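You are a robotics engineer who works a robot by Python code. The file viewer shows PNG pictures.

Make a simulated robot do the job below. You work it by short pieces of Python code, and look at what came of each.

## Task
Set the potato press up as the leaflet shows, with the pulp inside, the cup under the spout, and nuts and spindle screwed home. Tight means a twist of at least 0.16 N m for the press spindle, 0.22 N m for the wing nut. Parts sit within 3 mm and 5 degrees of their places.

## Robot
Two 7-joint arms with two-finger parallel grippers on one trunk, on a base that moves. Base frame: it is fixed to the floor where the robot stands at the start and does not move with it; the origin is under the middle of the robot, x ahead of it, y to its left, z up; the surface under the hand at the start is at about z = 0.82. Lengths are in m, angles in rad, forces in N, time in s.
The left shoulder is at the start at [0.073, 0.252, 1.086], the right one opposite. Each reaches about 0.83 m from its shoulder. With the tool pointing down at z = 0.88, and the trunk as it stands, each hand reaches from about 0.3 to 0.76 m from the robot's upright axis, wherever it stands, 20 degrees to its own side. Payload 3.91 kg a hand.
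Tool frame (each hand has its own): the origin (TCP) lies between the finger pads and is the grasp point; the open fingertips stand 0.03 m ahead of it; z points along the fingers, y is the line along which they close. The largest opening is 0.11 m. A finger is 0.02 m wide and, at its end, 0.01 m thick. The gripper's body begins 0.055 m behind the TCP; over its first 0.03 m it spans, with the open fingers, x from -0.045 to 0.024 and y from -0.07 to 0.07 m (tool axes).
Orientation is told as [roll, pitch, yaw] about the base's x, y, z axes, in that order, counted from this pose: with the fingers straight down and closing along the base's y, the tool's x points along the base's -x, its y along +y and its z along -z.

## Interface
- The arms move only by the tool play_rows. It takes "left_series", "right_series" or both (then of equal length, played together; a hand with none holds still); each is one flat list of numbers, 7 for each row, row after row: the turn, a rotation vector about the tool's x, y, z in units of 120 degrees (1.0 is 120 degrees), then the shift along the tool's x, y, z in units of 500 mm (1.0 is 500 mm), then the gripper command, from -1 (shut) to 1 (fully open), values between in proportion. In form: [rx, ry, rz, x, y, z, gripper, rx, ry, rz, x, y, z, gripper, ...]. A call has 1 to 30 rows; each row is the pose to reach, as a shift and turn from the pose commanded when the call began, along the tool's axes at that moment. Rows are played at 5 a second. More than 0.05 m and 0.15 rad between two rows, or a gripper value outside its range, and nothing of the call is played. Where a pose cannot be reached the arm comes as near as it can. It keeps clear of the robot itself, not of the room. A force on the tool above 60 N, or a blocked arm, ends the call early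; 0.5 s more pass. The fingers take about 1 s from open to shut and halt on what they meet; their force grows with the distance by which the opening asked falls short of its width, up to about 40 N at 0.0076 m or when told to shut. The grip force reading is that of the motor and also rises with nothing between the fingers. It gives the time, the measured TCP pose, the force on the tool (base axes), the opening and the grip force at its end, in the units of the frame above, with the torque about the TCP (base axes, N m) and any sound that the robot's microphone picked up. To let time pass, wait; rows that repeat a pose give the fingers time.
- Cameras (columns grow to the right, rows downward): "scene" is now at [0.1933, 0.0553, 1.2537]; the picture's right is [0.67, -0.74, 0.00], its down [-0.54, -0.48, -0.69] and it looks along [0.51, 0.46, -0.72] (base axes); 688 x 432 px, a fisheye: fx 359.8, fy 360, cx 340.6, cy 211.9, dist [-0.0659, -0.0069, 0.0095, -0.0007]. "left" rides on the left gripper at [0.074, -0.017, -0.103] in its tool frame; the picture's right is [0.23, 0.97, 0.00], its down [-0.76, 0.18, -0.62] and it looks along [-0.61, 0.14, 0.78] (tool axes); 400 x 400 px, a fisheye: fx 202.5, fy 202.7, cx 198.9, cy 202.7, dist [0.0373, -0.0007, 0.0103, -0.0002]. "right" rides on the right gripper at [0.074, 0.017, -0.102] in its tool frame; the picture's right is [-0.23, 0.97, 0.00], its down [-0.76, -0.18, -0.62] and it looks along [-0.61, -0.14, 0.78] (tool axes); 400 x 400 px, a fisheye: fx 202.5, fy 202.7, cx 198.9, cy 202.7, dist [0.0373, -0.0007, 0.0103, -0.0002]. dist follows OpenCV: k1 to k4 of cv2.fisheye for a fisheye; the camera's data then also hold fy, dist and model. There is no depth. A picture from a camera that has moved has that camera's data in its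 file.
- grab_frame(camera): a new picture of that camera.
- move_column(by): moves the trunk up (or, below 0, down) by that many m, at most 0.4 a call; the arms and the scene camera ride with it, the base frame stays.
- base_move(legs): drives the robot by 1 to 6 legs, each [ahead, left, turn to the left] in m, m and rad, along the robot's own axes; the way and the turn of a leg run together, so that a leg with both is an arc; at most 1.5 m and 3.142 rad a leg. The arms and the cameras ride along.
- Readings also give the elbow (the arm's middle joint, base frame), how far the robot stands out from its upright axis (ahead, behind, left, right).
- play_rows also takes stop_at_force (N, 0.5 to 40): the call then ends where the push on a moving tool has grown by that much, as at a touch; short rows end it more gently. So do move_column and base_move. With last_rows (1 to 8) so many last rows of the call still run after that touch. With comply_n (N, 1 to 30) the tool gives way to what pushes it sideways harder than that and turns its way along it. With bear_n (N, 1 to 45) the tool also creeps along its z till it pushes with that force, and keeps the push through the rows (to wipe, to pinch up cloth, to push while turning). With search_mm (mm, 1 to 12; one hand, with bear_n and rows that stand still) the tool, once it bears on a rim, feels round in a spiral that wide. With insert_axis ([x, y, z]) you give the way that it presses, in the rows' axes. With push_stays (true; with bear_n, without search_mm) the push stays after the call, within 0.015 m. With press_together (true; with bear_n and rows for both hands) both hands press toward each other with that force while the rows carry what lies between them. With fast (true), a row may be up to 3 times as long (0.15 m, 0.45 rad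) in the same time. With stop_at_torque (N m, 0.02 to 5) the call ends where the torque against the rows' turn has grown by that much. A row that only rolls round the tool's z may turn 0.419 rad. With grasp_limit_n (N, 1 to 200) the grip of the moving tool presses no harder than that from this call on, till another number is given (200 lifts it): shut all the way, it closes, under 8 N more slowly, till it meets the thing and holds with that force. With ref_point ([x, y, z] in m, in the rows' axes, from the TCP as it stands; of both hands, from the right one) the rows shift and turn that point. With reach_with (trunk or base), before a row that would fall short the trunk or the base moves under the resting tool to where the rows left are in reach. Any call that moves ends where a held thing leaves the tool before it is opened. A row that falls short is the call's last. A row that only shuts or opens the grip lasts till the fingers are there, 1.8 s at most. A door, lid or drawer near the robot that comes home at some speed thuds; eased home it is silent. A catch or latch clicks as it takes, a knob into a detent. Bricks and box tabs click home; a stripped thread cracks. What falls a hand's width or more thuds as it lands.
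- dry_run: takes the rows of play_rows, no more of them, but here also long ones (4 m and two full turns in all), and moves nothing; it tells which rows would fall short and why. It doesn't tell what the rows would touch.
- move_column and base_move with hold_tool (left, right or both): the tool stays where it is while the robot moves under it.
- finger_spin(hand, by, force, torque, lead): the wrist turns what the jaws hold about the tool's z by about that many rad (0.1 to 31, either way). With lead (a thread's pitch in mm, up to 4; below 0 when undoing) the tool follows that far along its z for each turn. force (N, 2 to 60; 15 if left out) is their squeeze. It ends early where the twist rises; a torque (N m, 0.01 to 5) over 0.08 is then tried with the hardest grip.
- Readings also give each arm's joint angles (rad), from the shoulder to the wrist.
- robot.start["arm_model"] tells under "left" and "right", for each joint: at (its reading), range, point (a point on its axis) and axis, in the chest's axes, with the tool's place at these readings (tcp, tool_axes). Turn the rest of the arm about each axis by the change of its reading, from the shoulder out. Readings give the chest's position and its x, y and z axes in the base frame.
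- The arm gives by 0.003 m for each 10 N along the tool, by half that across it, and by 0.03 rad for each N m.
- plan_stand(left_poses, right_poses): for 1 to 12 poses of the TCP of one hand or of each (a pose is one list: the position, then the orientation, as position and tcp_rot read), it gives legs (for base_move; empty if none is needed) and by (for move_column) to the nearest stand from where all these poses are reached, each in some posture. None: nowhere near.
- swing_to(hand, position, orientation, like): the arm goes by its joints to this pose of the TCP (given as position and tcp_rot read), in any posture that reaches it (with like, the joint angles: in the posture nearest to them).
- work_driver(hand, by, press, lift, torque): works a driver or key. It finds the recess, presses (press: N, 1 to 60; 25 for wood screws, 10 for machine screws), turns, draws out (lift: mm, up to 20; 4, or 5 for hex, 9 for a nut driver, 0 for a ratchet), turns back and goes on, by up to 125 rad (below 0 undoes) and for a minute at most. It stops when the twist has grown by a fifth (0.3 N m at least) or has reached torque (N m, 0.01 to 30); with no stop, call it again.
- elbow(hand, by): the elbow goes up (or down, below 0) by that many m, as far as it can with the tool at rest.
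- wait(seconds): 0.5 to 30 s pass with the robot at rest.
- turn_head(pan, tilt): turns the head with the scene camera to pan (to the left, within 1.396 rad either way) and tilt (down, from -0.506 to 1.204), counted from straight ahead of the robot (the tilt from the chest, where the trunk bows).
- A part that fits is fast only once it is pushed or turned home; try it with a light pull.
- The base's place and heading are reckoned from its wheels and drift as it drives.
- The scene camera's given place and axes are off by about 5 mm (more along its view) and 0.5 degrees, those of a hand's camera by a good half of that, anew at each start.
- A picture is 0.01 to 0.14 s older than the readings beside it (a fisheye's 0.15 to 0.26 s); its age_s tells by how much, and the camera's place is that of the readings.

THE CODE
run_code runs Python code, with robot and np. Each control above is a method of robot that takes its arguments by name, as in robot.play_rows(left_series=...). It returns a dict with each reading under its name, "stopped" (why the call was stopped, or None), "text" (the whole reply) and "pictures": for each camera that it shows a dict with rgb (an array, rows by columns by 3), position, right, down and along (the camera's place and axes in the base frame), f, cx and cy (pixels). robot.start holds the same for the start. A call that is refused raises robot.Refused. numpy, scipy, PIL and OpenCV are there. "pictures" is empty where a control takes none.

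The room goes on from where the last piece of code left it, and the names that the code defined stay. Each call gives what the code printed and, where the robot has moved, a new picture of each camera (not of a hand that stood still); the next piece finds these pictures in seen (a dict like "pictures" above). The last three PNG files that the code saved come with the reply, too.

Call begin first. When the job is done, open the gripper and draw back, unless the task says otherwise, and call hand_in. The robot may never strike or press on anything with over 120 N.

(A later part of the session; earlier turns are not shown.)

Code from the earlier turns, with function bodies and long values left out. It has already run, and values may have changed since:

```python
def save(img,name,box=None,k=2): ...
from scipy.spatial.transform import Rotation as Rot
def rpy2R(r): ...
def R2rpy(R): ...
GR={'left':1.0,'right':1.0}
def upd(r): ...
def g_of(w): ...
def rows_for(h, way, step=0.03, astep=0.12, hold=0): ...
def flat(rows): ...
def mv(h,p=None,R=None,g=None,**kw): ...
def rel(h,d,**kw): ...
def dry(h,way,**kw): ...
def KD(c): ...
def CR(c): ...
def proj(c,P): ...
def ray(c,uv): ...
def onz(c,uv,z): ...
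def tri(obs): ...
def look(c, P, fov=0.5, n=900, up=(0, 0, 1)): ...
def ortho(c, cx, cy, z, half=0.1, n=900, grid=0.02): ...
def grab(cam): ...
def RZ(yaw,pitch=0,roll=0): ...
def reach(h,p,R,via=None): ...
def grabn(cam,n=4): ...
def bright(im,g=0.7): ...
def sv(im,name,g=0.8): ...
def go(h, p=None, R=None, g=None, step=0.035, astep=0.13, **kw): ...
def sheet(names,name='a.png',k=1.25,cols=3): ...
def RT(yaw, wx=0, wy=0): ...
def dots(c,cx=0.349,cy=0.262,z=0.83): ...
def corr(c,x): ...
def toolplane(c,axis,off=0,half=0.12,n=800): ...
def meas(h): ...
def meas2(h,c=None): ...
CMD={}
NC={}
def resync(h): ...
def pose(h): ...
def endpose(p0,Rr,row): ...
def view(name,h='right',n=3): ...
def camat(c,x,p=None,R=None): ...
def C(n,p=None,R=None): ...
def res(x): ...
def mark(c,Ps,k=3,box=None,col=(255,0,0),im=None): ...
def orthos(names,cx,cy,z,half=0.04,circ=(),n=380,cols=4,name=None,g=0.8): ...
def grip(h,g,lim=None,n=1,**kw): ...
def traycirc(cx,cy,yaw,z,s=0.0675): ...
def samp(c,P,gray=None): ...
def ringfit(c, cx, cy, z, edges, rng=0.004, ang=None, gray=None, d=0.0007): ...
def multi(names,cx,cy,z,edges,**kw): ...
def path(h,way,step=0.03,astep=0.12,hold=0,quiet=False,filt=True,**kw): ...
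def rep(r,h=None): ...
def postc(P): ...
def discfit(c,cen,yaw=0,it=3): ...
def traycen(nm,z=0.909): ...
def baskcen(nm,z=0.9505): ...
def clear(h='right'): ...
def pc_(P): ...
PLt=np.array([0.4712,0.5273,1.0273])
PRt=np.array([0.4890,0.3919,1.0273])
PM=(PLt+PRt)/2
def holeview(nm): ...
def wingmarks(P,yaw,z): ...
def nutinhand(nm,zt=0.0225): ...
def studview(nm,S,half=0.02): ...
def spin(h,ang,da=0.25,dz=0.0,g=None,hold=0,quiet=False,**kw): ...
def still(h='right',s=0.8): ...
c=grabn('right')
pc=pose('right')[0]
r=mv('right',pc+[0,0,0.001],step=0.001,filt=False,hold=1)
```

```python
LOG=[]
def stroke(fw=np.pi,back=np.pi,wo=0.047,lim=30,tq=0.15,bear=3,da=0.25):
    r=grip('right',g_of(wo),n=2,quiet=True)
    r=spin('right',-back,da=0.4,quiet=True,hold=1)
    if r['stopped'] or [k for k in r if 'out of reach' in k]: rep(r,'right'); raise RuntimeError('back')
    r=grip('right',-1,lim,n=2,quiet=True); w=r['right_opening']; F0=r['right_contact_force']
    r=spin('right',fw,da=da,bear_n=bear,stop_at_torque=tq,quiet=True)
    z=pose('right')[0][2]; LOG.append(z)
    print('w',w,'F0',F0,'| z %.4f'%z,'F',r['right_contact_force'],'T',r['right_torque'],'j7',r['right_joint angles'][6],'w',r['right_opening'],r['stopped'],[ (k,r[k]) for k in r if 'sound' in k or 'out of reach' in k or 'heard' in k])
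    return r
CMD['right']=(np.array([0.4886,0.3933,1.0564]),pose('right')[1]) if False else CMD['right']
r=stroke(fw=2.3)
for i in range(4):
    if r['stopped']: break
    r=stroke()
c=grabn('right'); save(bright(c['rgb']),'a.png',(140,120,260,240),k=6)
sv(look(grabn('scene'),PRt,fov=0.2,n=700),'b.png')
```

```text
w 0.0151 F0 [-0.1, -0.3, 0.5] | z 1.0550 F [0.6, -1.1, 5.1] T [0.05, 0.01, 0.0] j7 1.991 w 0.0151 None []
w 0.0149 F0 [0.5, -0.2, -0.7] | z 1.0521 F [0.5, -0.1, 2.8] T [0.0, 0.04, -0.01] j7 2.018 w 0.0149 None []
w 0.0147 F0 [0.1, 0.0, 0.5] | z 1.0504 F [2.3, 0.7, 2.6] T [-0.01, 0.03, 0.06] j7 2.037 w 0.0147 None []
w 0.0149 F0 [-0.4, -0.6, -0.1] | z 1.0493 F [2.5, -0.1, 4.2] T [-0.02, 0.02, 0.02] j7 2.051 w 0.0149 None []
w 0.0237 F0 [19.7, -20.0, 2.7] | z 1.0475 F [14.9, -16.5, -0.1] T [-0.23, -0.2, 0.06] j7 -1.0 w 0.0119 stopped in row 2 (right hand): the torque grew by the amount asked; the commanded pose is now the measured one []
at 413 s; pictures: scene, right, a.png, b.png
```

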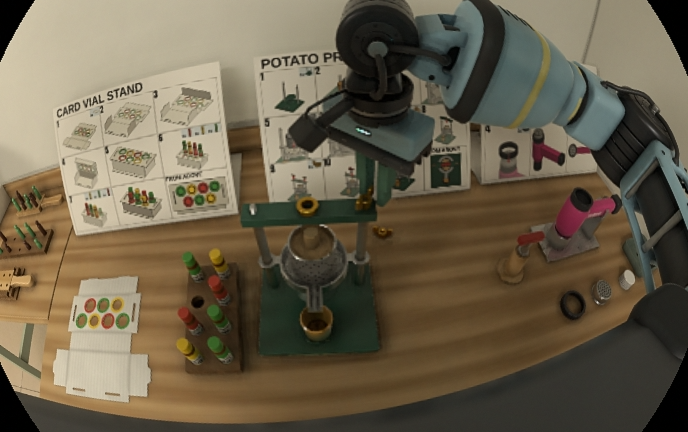

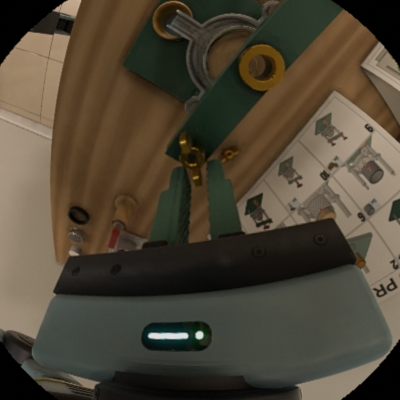

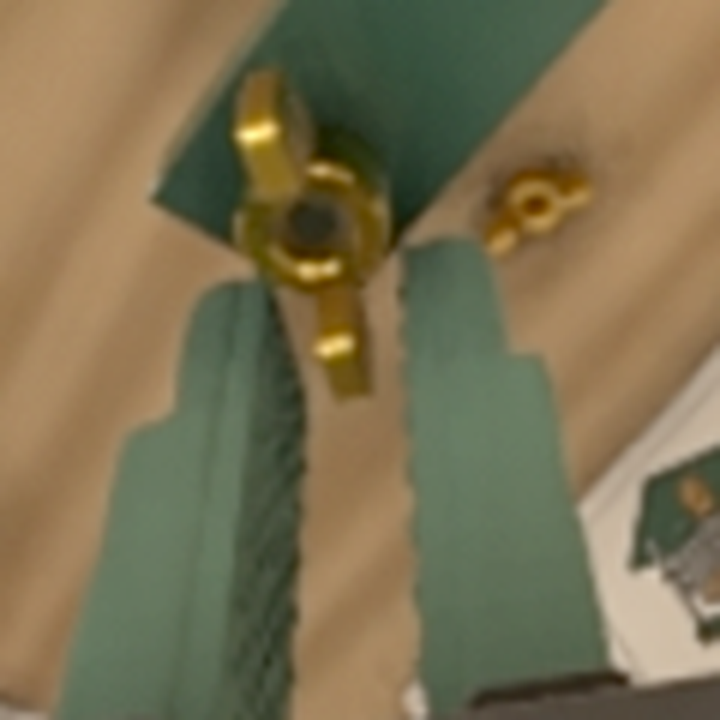

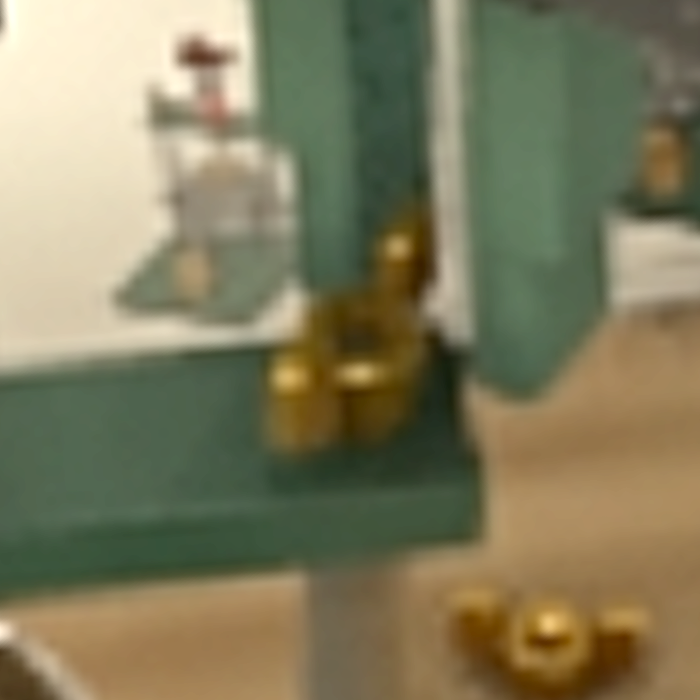

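```python
r=still(); rep(r,'right'); print(r['right_joint angles'], pose('right')[0])
c=view('s5'); print(c['tcp'], meas2('right')[0])
c['tcp']=meas2('right')[0]
orthos(['s5'],PRt[0],PRt[1],1.0165,0.04,n=800,circ=[(PRt[0],PRt[1],1.0273,0.004),(PRt[0],PRt[1],1.0165,0.0083)],name='a.png');
sv(look(grabn('scene'),[0.48,0.45,0.95],fov=0.6,n=1000),'b.png')
```

```text
still: p [0.5032 0.3747 1.0483] yaw -0.637 F [14.1, -19.6, -0.1] T [-0.59, -0.56, 0.07] open 0.0039
right p [0.5029, 0.3759, 1.0482] rot [-0.015, -0.065, -0.637] F [14.1, -19.6, -0.1] T [-0.59, -0.56, 0.07] open 0.0039 gf 39.8
[2.028, 0.469, -1.417, 1.787, -1.539, 1.784, -0.997] [0.48872652 0.39300188 1.04749007]
[0.49617972 0.38400622 1.04800561] [0.50363292 0.37501057 1.04852115]
at 414 s; pictures: scene, right, a.png, b.png
```

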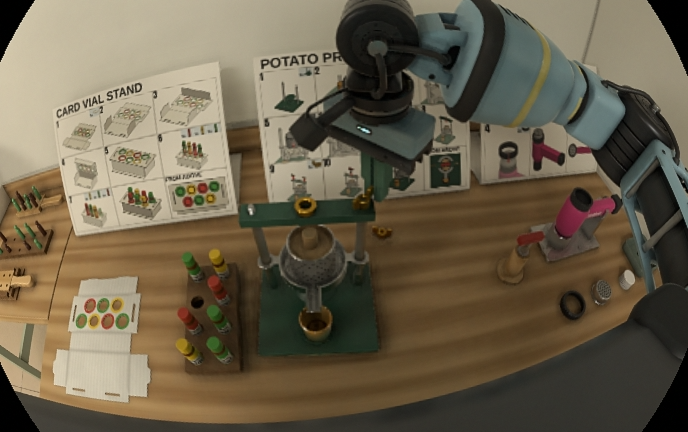

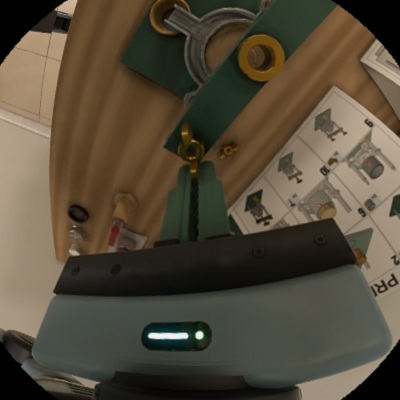

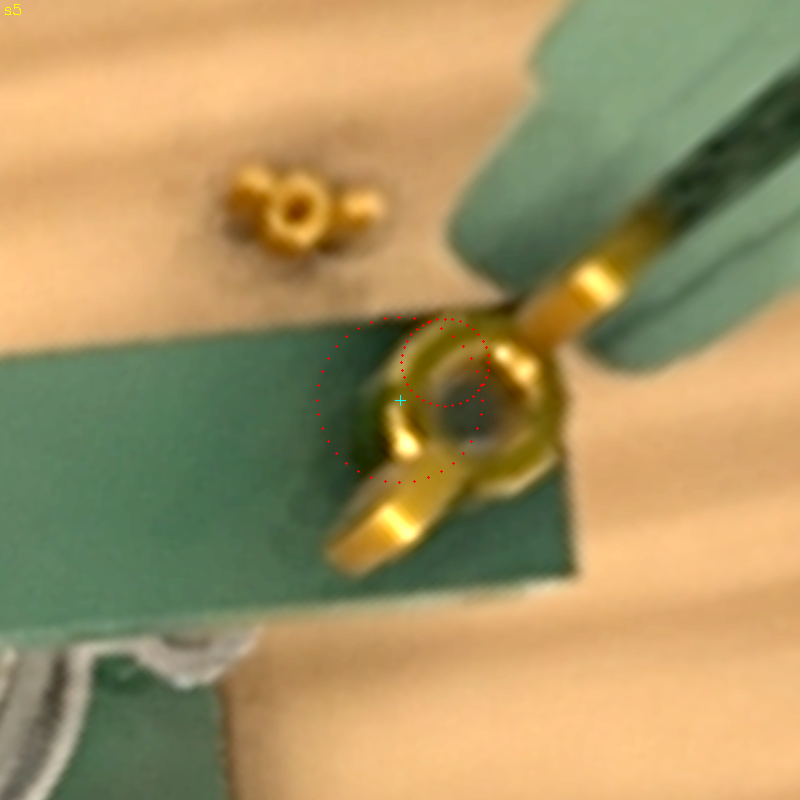

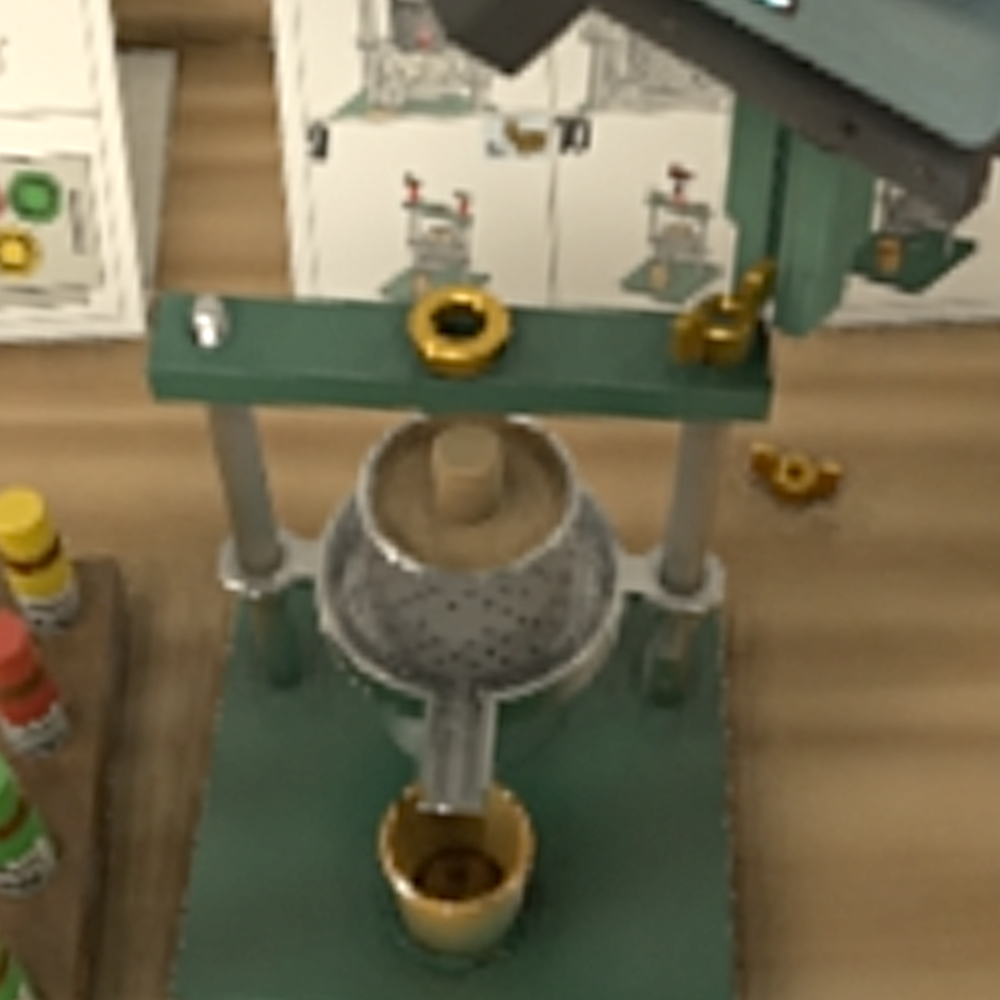

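```python
p,R=meas('right'); dirn=np.array([0.58,-0.81,0]); g=g_of(0.010)
rows=[[0,0,0]+list(R.T@(dirn*d)/0.5)+[g] for d in (0.002,0.004,0.006,0.008,0.010,0.010,0.010)]
r=upd(robot.play_rows(right_series=flat(rows))); GR['right']=g; rep(r,'right'); still()
```

```text
right p [0.5012, 0.3767, 1.0496] rot [-0.012, -0.04, -0.629] F [-0.1, -0.2, 0.2] T [0.02, -0.04, 0.0] open 0.0099 gf 0.1
  still: p [0.5014 0.3759 1.05  ] yaw -0.63 F [-0.9, 0.1, 0.1] T [0.01, -0.02, 0.02] open 0.0099
at 417 s; pictures: scene, right
```

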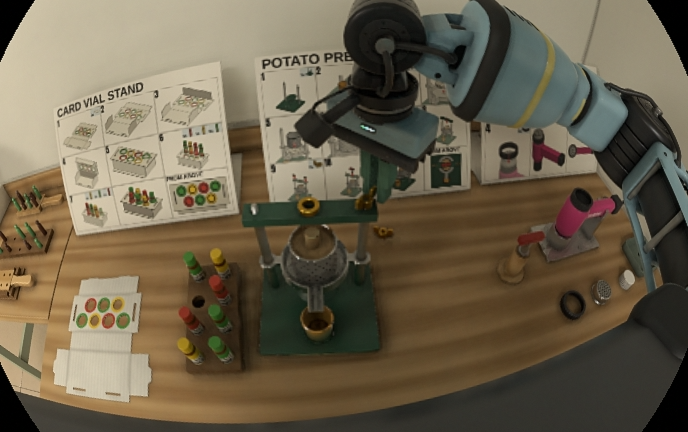

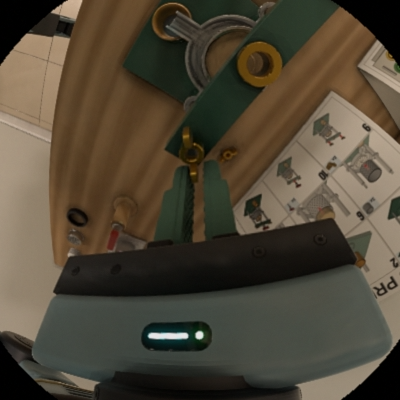

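```python
resync('right')
r=mv('right',pose('right')[0]+[0.002,-0.003,0.035],g=g_of(0.02),step=0.005,stop_at_force=5)
go('right',[0.495,0.385,1.10],RZ(-0.63),g=g_of(0.047))
for k,(pp,yy) in enumerate([([0.489,0.392,1.10],-0.63),([0.489,0.392,1.10],0.7),([0.489,0.392,1.10],-2.3),([0.48,0.46,1.10],-2.3),([0.48,0.46,1.10],-1.0),([0.48,0.46,1.10],0.3)]):
    go('right',pp,RZ(yy)); view('m%d'%k)
ms=['m%d'%k for k in range(6)]
HBn=multi(ms,*PM[:2],1.0245,[(0.007,1),(0.014,-1)],rng=0.005); print('bush',HBn,PM)
orthos(ms,PRt[0],PRt[1],1.029,0.028,n=480,cols=3,circ=[(PRt[0],PRt[1],1.0273,0.0033),(PRt[0],PRt[1],1.029,0.0083)],name='a.png');
orthos(ms,PLt[0],PLt[1],1.0273,0.02,n=380,cols=3,circ=[(PLt[0],PLt[1],1.0273,0.0033)],name='b.png');
orthos(['p2','m5','m0'],0.43,0.455,0.835,0.12,n=520,name='c.png');
```

```text
right p [0.5043, 0.3745, 1.0856] rot [-0.013, -0.041, -0.63] F [-0.2, 0.1, -0.3] T [0.01, -0.01, -0.02] open 0.0201 gf 0.0
  cmd [0.504  0.3732 1.0855] [-0.012 -0.041 -0.631]
[0.4766 0.458  1.0259] [[-0.3, -0.2], [-0.5, 0.3], [0.2, -0.6], [-0.9, 0.5], [-0.2, 0.0], [-0.1, 0.2]]
bush [0.47660115 0.45804568 1.02592284] [0.4801 0.4596 1.0273]
at 437 s; pictures: scene, right, a.png, b.png, c.png
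```

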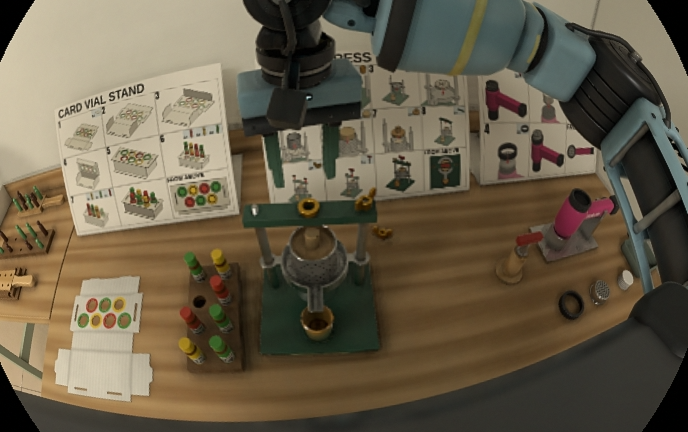

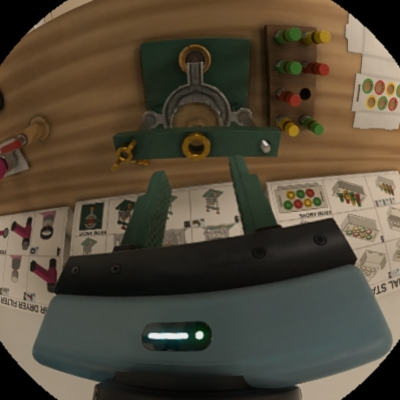

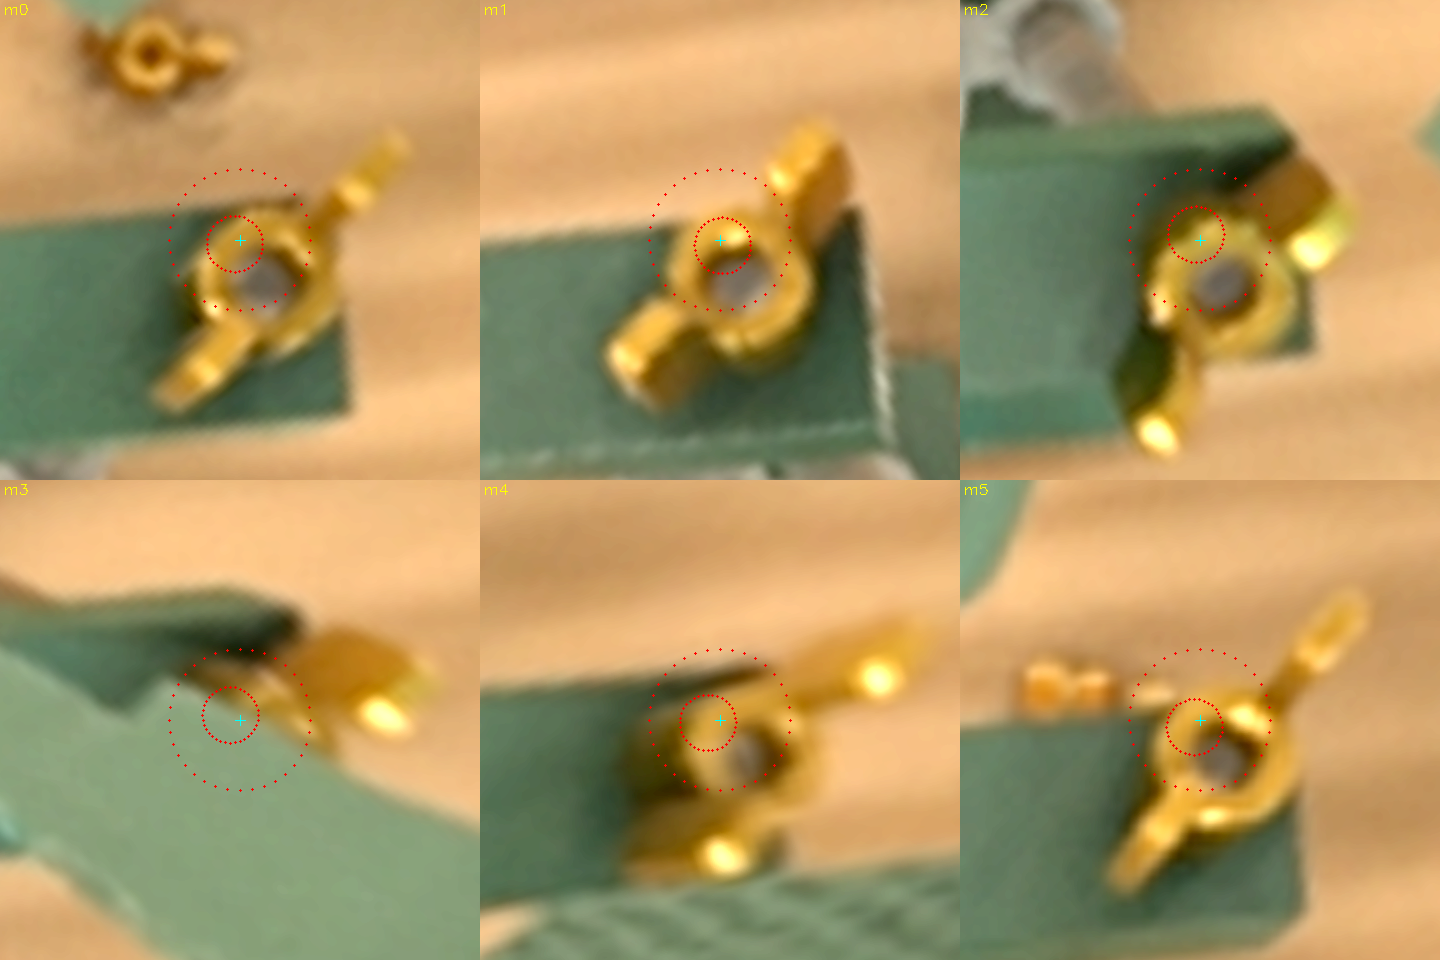

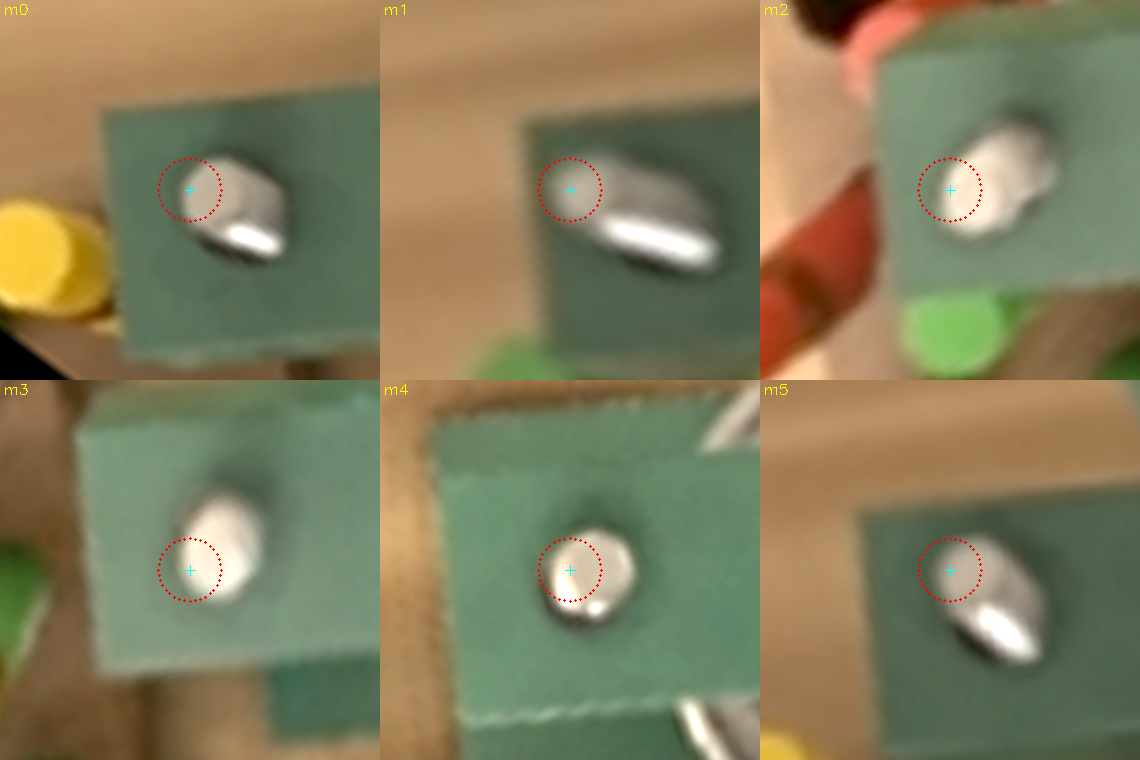

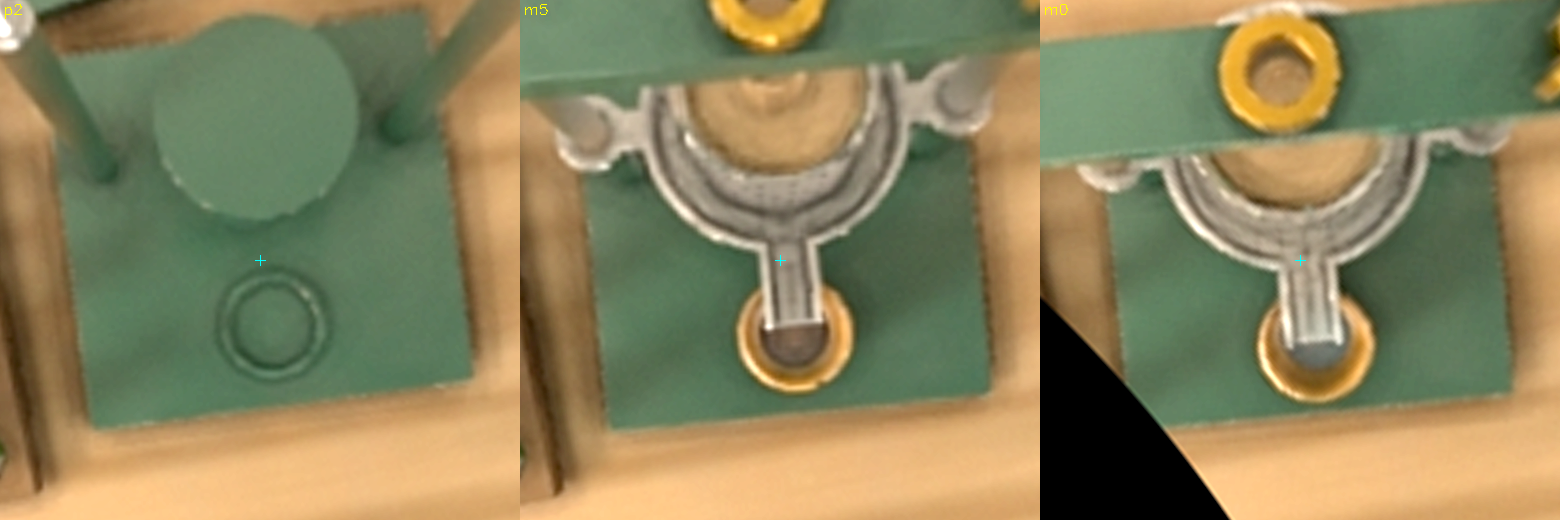

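```python
NR=multi(['m0','m1','m2','m4','m5'],0.4841,0.3895,1.03,[(0.0042,1),(0.0083,-1)],rng=0.002)
go('right',[NR[0],NR[1],1.10],RZ(-0.72)); go('right',[NR[0],NR[1],1.085],RZ(-0.72),step=0.01); c=view('m6')
b=ringfit(C('m6',*c['cmd']),NR[0],NR[1],NR[2],[(0.0042,1),(0.0083,-1)],rng=0.002); print(b,c['cmd'][0])
orthos([C('m6',*c['cmd'])],NR[0],NR[1],NR[2],0.028,n=700,circ=[(*NR,0.004),(*NR,0.0083)]+wingmarks(NR,-0.72+np.pi/2,NR[2]+0.009),name='a.png');
```

```text
[0.4838 0.3896 1.0313] [[0.5, -0.1], [-0.1, 0.1], [0.3, 0.3], [-0.4, -0.4], [-0.1, 0.2]]
[0.48310734 0.3903191  1.03128908] [0.48391228 0.38927161 1.08507186]
at 441 s; pictures: scene, right, a.png
```

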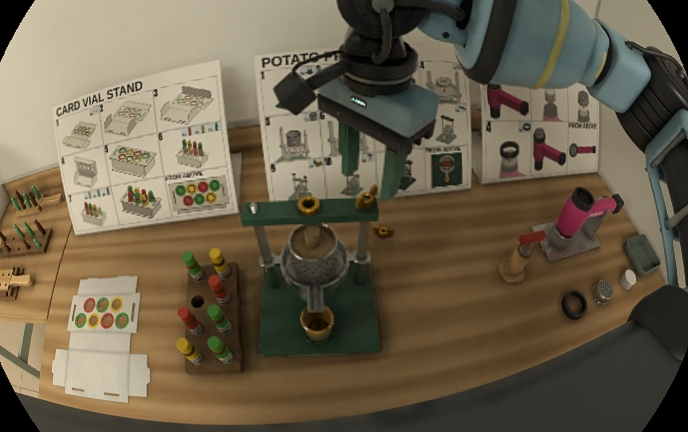

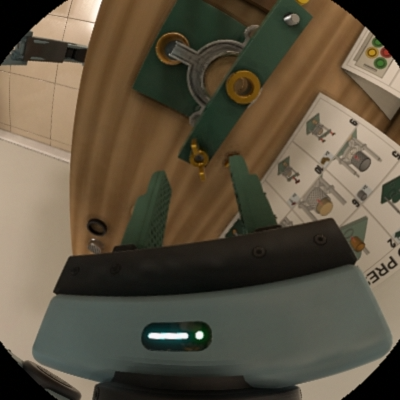

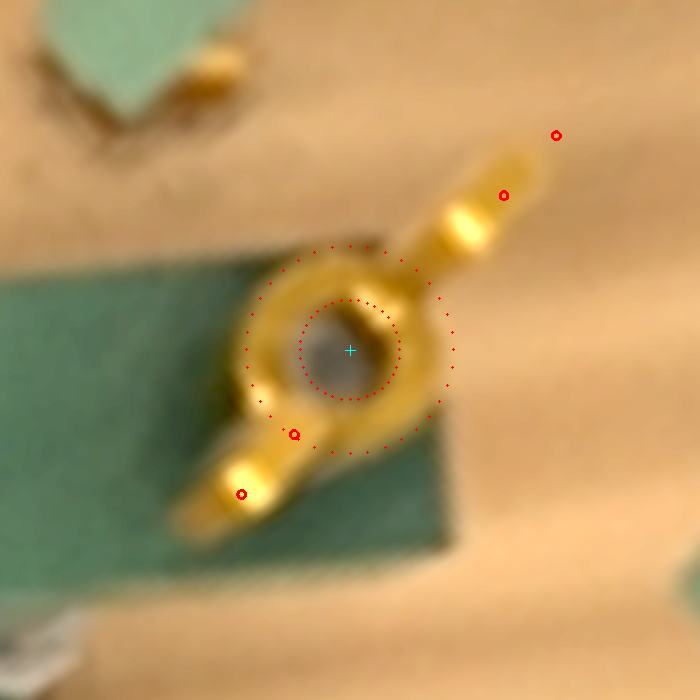

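```python
SR=np.array([0.4835,0.3899])
r=mv('right',[SR[0],SR[1],1.056],step=0.006,stop_at_force=3)
pc=pose('right')[0]
r=mv('right',[pc[0],pc[1],1.044],step=0.0008,stop_at_force=3,filt=False)
zt=pose('right')[0][2]
r=rel('right',[0,0,0.0045],step=0.002,filt=False,hold=1); ZN=pose('right')[0][2]; still()
r=grip('right',-1,30,n=2); still()
c=grabn('right'); save(bright(c['rgb']),'a.png',(140,120,260,240),k=6)
```

```text
right p [0.4835, 0.391, 1.0544] rot [0.001, -0.001, -0.719] F [-0.8, -0.5, 0.1] T [0.0, 0.0, 0.02] open 0.0466 gf 0.0
  cmd [0.4836 0.3899 1.0558] [ 0.   -0.   -0.72]
right p [0.4829, 0.3895, 1.0492] rot [0.001, -0.001, -0.719] F [0.8, -0.3, 0.6] T [0.02, -0.01, 0.03] open 0.0466 gf 0.1
  t 445.3 {'stopped': "stopped in row 12 (right hand): the force on the tool changed by as much as was asked; the commanded pose now lies on the row's line, as far along as the tool got"}
  cmd [0.4836 0.3899 1.0492] [ 0.   -0.   -0.72]
right p [0.4828, 0.3914, 1.0532] rot [0.001, -0.001, -0.719] F [0.7, -0.1, 0.1] T [-0.03, 0.0, 0.01] open 0.0466 gf 0.0
  cmd [0.4836 0.3899 1.0537] [ 0.   -0.   -0.72]
  still: p [0.4827 0.39   1.0526] yaw -0.719 F [0.7, 0.4, -0.5] T [0.02, -0.03, 0.01] open 0.0466
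right p [0.4827, 0.3914, 1.053] rot [-0.001, -0.001, -0.719] F [-0.1, -0.6, 0.3] T [-0.01, 0.04, 0.01] open 0.0148 gf 27.8
  cmd [0.4836 0.3899 1.0537] [ 0.   -0.   -0.72]
  still: p [0.4826 0.3899 1.0526] yaw -0.719 F [1.0, -0.2, 0.0] T [0.0, 0.02, 0.0] open 0.0148
at 450 s; pictures: scene, right, a.png
```

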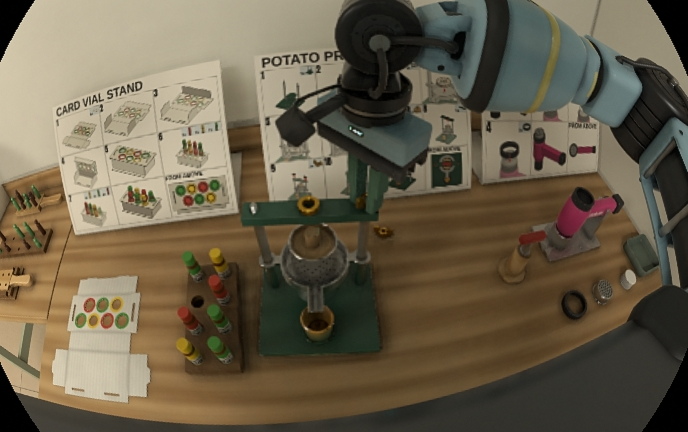

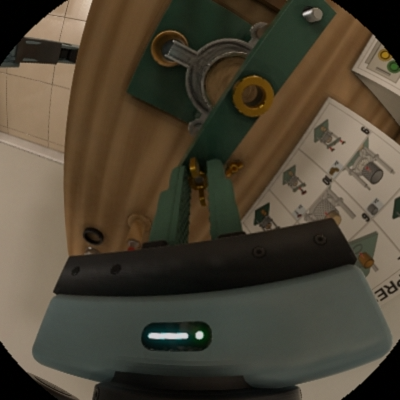

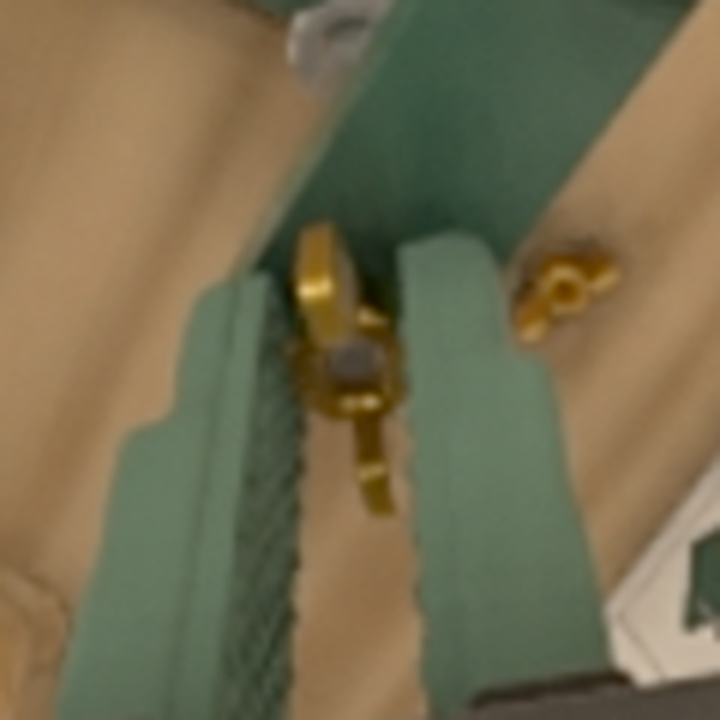

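```python
def fwd(ang=np.pi,tq=0.15,da=0.2,pitch=0.00125):
    r=spin('right',ang,da=da,dz=pitch*ang/(2*np.pi),stop_at_torque=tq,quiet=True)
    print('  fwd z %.4f'%meas2('right')[0][2],'F',r['right_contact_force'],'T',r['right_torque'],'j7',r['right_joint angles'][6],'w',r['right_opening'],r['stopped'],[(k,r[k]) for k in r if 'sound' in k or 'out of reach' in k or 'heard' in k])
    return r
def regrip(back=np.pi,wo=0.047,lim=30,wexp=0.015,z=None):
    r=grip('right',g_of(wo),n=2,quiet=True)
    dz=0 if z is None else pose('right')[0][2]-z
    r=spin('right',-back,da=0.4,dz=dz,quiet=True,hold=1)
    if r['stopped'] or [k for k in r if 'out of reach' in k] or np.linalg.norm(r['right_contact_force'])>3: rep(r,'right'); raise RuntimeError('back')
    r=grip('right',-1,lim,n=2,quiet=True); w=r['right_opening']; F0=r['right_contact_force']; print('regrip w',w,'F',F0,'z',r['right_position'][2])
    if abs(w-wexp)>0.003 or np.linalg.norm(F0)>8:
        grip('right',g_of(wo),n=2); raise RuntimeError('bad grip')
    return r
r=fwd()
for i in range(5):
    if r['stopped']: break
    regrip(z=ZN); r=fwd()
still()
c=grabn('right'); save(bright(c['rgb']),'a.png',(140,120,260,240),k=6)
sv(look(grabn('scene'),PRt,fov=0.2,n=700),'b.png')
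```

```text
fwd z 1.0521 F [2.1, -3.2, -0.1] T [0.0, -0.03, 0.02] j7 2.211 w 0.0148 None []
regrip w 0.0149 F [0.2, -0.1, -0.2] z 1.0528
  fwd z 1.0524 F [1.7, 0.9, 0.5] T [-0.02, 0.0, 0.01] j7 2.213 w 0.0149 None []
regrip w 0.0148 F [-0.1, 0.5, -0.9] z 1.0531
  fwd z 1.0516 F [0.3, -0.3, -0.1] T [-0.06, 0.03, -0.1] j7 1.173 w 0.014 stopped in row 12 (right hand): the torque grew by the amount asked; the commanded pose is now the measured one []
  still: p [0.4838 0.389  1.0517] yaw -2.8 F [0.0, -0.7, 0.4] T [0.0, 0.02, -0.1] open 0.014
at 470 s; pictures: scene, right, a.png, b.png
```

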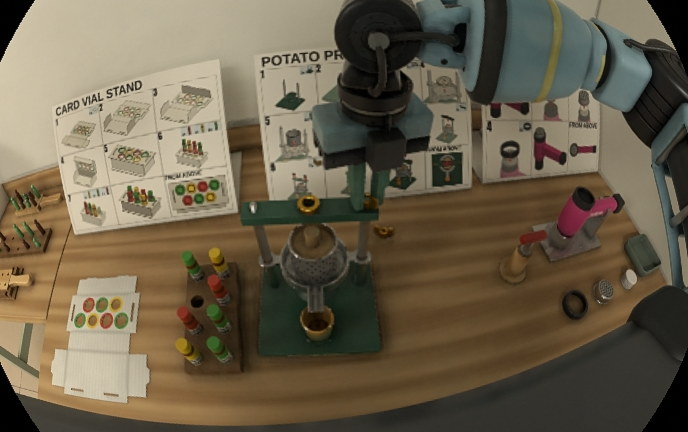

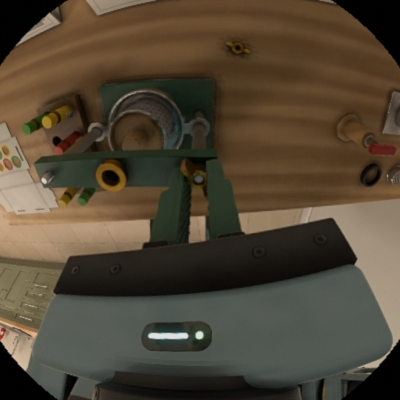

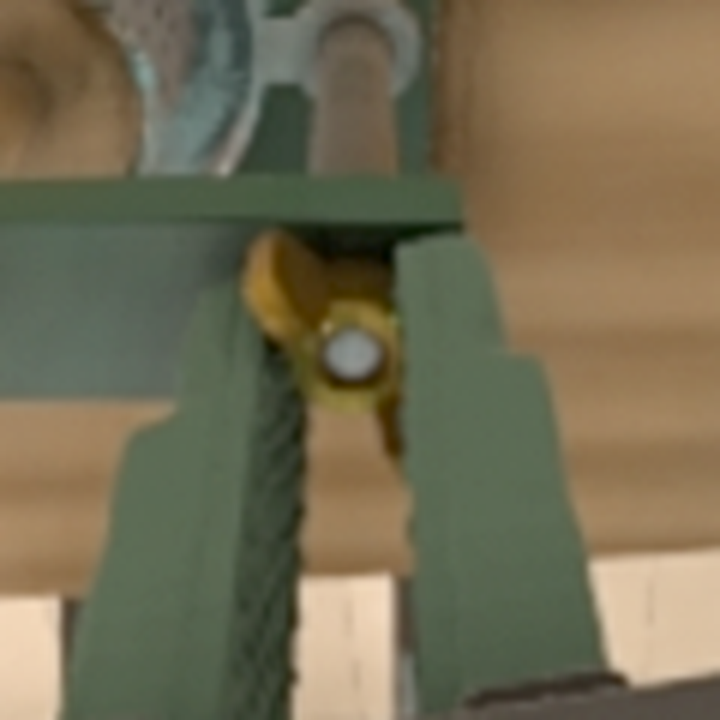

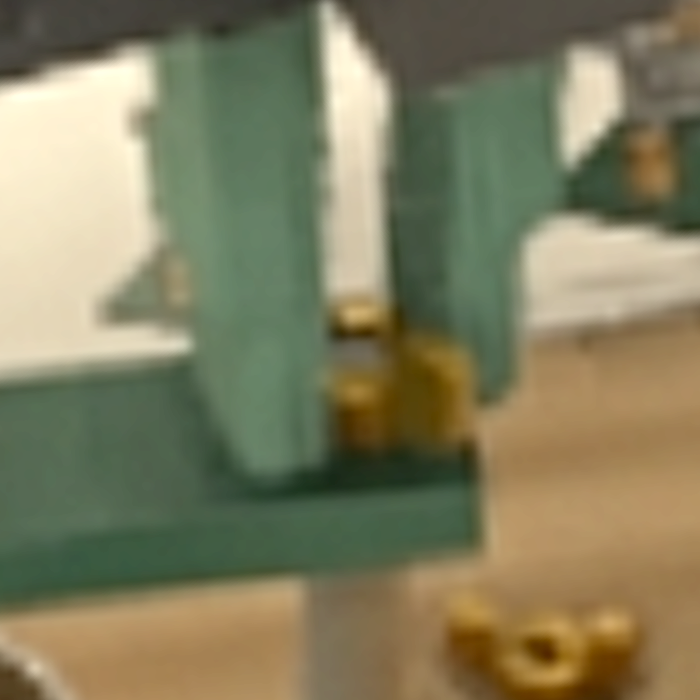

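```python
print([k for k in r if not k.startswith(('left_','right_'))]); print(r['text'][-900:])
def tq(n=3):
    T=[]
    for i in range(n): q=upd(robot.wait(seconds=0.5)); T.append(q['right_torque'][2])
    return float(np.mean(T)),q
def tighten(target,step=0.04,nmax=12,pitch=0.0015):
    for i in range(nmax):
        r=spin('right',step,da=step,dz=pitch*step/2/np.pi,quiet=True,hold=1)
        t,q=tq(); print('  yaw',q['right_tcp_rot'][2],'Tz %.3f'%t,'F',q['right_contact_force'],'w',q['right_opening'],'j7',q['right_joint angles'][6],r['stopped'],[(k,r[k]) for k in r if 'sound' in k or 'out of reach' in k or 'hear' in k])
        if t>=target or r['stopped']: break
    return t
tighten(0.2,0.04,8)
c=grabn('right'); save(bright(c['rgb']),'a.png',(140,120,260,240),k=6)
```

```text
['stopped', 'text', 'time_s', "right joints allow a turn about the tool's z of", 'trunk travel left (down, up)', 'robot x, y, heading', 'stands out', 'chest position', 'chest axes', 'head pan, tilt', 'stopped in row 12 (right hand)', 'pictures']
1
left_grasp_force: 0.1
left_joint angles: [0.553, 2.155, 0.311, 2.0, 2.288, -1.686, 0.529]
left_elbow: [-0.0211, 0.9167, 1.3554]
right_position: [0.4838, 0.39, 1.0517]
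right_tcp_rot: [0.004, 0.001, -2.805]
right_contact_force: [0.3, -0.3, -0.1]
right_torque: [-0.06, 0.03, -0.1]
right_opening: 0.014
right_grasp_force: 24.5
right_joint angles: [2.304, 0.469, -1.712, 1.819, -1.306, 1.51, 1.173]
right_elbow: [0.4353, 0.086, 1.254]
right joints allow a turn about the tool's z of: [2.269, -4.189]
trunk travel left (down, up): [-0.424, 0.09]
robot x, y, heading: [0.0158, 0.3854, 0.188]
stands out: [0.56, 0.28, 0.605, 0.439]
chest position: [0.0546, 0.3945, 1.1711]
chest axes: [[0.8959, 0.1719, -0.4096], [-0.1884, 0.9821, 0.0], [0.4023, 0.0772, 0.9123]]
head pan, tilt: [-0.152, 0.852]
stopped in row 12 (right hand): the torque grew by the amount asked; the commanded pose is now the measured one
  yaw -2.845 Tz 0.070 F [0.5, -2.6, -0.3] w 0.014 j7 1.211 None []
  yaw -2.876 Tz 0.077 F [0.2, -1.4, 0.2] w 0.014 j7 1.243 None []
  yaw -2.919 Tz 0.063 F [0.4, -2.7, -0.3] w 0.014 j7 1.286 None []
  yaw -2.96 Tz 0.083 F [0.0, -2.6, 0.5] w 0.014 j7 1.328 None []
  yaw -3.002 Tz 0.103 F [-0.8, -0.4, 0.4] w 0.014 j7 1.367 None []
  yaw -3.043 Tz 0.087 F [0.6, 0.3, -0.7] w 0.014 j7 1.405 None []
  yaw -3.082 Tz 0.087 F [-1.3, 0.2, 0.3] w 0.014 j7 1.445 None []
  yaw -3.121 Tz 0.090 F [0.2, -2.5, 0.7] w 0.014 j7 1.484 None []
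at 486 s; pictures: scene, right, a.png
```

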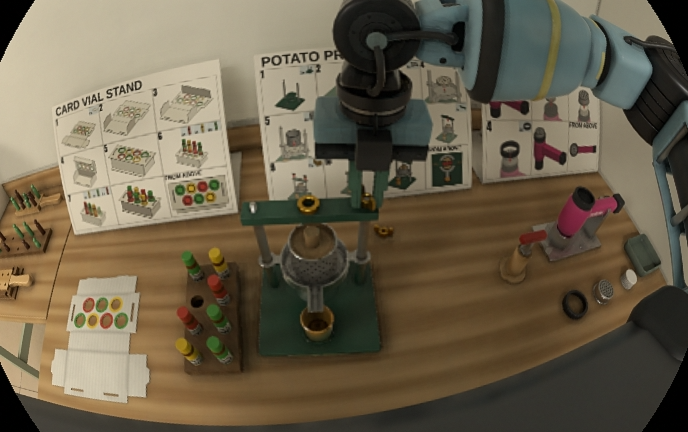

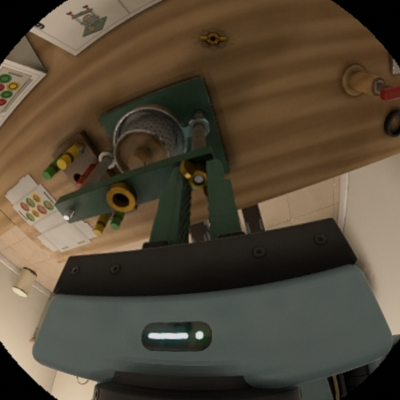

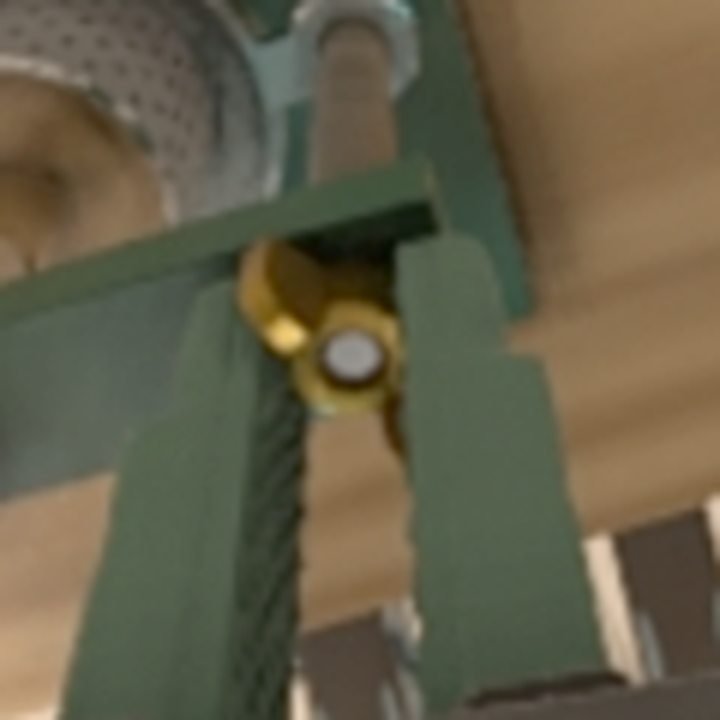

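```python
t=tighten(0.24,0.07,14)
c=grabn('right'); save(bright(c['rgb']),'a.png',(140,120,260,240),k=6)
```

```text
yaw 3.091 Tz 0.110 F [0.6, -2.4, 0.6] w 0.0141 j7 1.555 None []
  yaw 3.024 Tz 0.097 F [2.1, -2.6, -0.3] w 0.0141 j7 1.625 None []
  yaw 2.953 Tz 0.093 F [1.7, -2.3, -0.1] w 0.0141 j7 1.696 None []
  yaw 2.882 Tz 0.120 F [-0.8, -2.6, 0.0] w 0.0141 j7 1.765 None []
  yaw 2.813 Tz 0.093 F [-0.5, -4.7, 0.6] w 0.0141 j7 1.833 None []
  yaw 2.745 Tz 0.077 F [1.1, -3.2, -0.1] w 0.0141 j7 1.899 None []
  yaw 2.672 Tz 0.110 F [0.2, -3.9, 0.3] w 0.0141 j7 1.967 None []
  yaw 2.608 Tz 0.123 F [-0.2, -3.3, 1.1] w 0.0141 j7 2.035 None []
  yaw 2.534 Tz 0.100 F [0.5, -0.2, 0.8] w 0.0145 j7 2.103 None []
  yaw 2.463 Tz 0.147 F [0.0, 0.2, -0.5] w 0.0145 j7 2.171 None []
  yaw 2.399 Tz 0.107 F [-0.4, -0.2, -3.7] w 0.0145 j7 2.238 None []
  yaw 2.323 Tz 0.183 F [0.9, -0.3, 0.2] w 0.0145 j7 2.309 None []
  yaw 2.253 Tz 0.137 F [-0.4, -0.5, -0.2] w 0.0145 j7 2.377 None []
  yaw 2.184 Tz 0.170 F [-0.5, -0.1, -0.2] w 0.0146 j7 2.445 None []
at 516 s; pictures: scene, right, a.png
```

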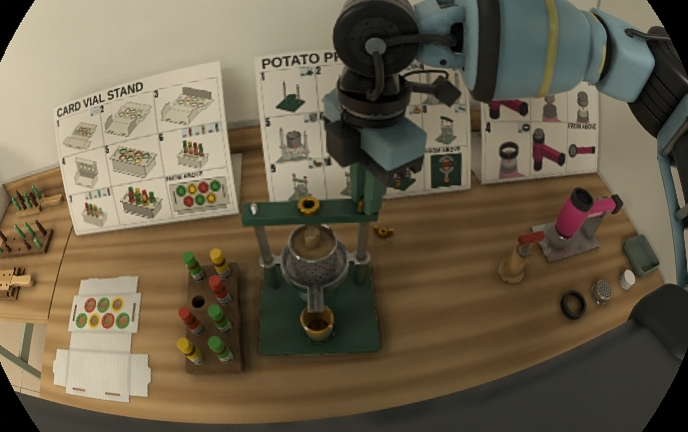

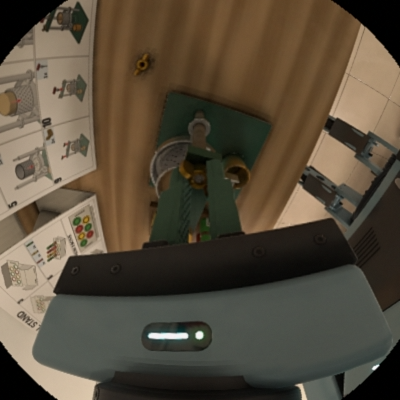

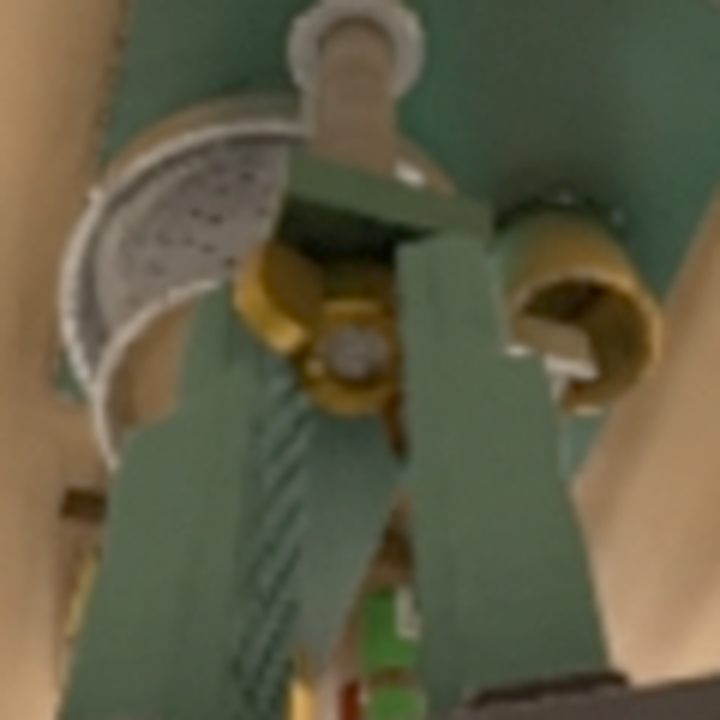

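```python
regrip(back=np.pi+0.12,lim=200,z=ZN-0.0005)
t=tighten(0.27,0.08,16)
c=grabn('right'); save(bright(c['rgb']),'a.png',(140,120,260,240),k=6)
```

```text
regrip w 0.0136 F [-1.0, 1.1, -0.3] z 1.0543
  yaw -0.914 Tz 0.133 F [0.3, 0.8, -1.3] w 0.0137 j7 -0.696 None []
  yaw -0.995 Tz 0.163 F [-4.4, -1.0, 0.3] w 0.0139 j7 -0.62 None []
  yaw -1.079 Tz 0.173 F [-0.4, -0.4, 0.9] w 0.014 j7 -0.534 None []
  yaw -1.158 Tz 0.180 F [-1.0, -0.2, 0.0] w 0.014 j7 -0.454 None []
  yaw -1.235 Tz 0.173 F [-0.5, 0.4, 0.7] w 0.014 j7 -0.377 None []
  yaw -1.316 Tz 0.170 F [-1.4, 0.3, -3.2] w 0.014 j7 -0.295 None []
  yaw -1.395 Tz 0.180 F [-0.9, -0.1, -3.4] w 0.014 j7 -0.22 None []
  yaw -1.475 Tz 0.163 F [-1.5, 0.6, -2.5] w 0.014 j7 -0.141 None []
  yaw -1.554 Tz 0.200 F [-1.3, 0.0, -2.8] w 0.0141 j7 -0.061 None []
  yaw -1.628 Tz 0.217 F [-4.6, -0.4, -3.3] w 0.0141 j7 0.009 None []
  yaw -1.714 Tz 0.277 F [-4.2, 0.3, -2.7] w 0.0142 j7 0.094 None []
at 544 s; pictures: scene, right, a.png
```

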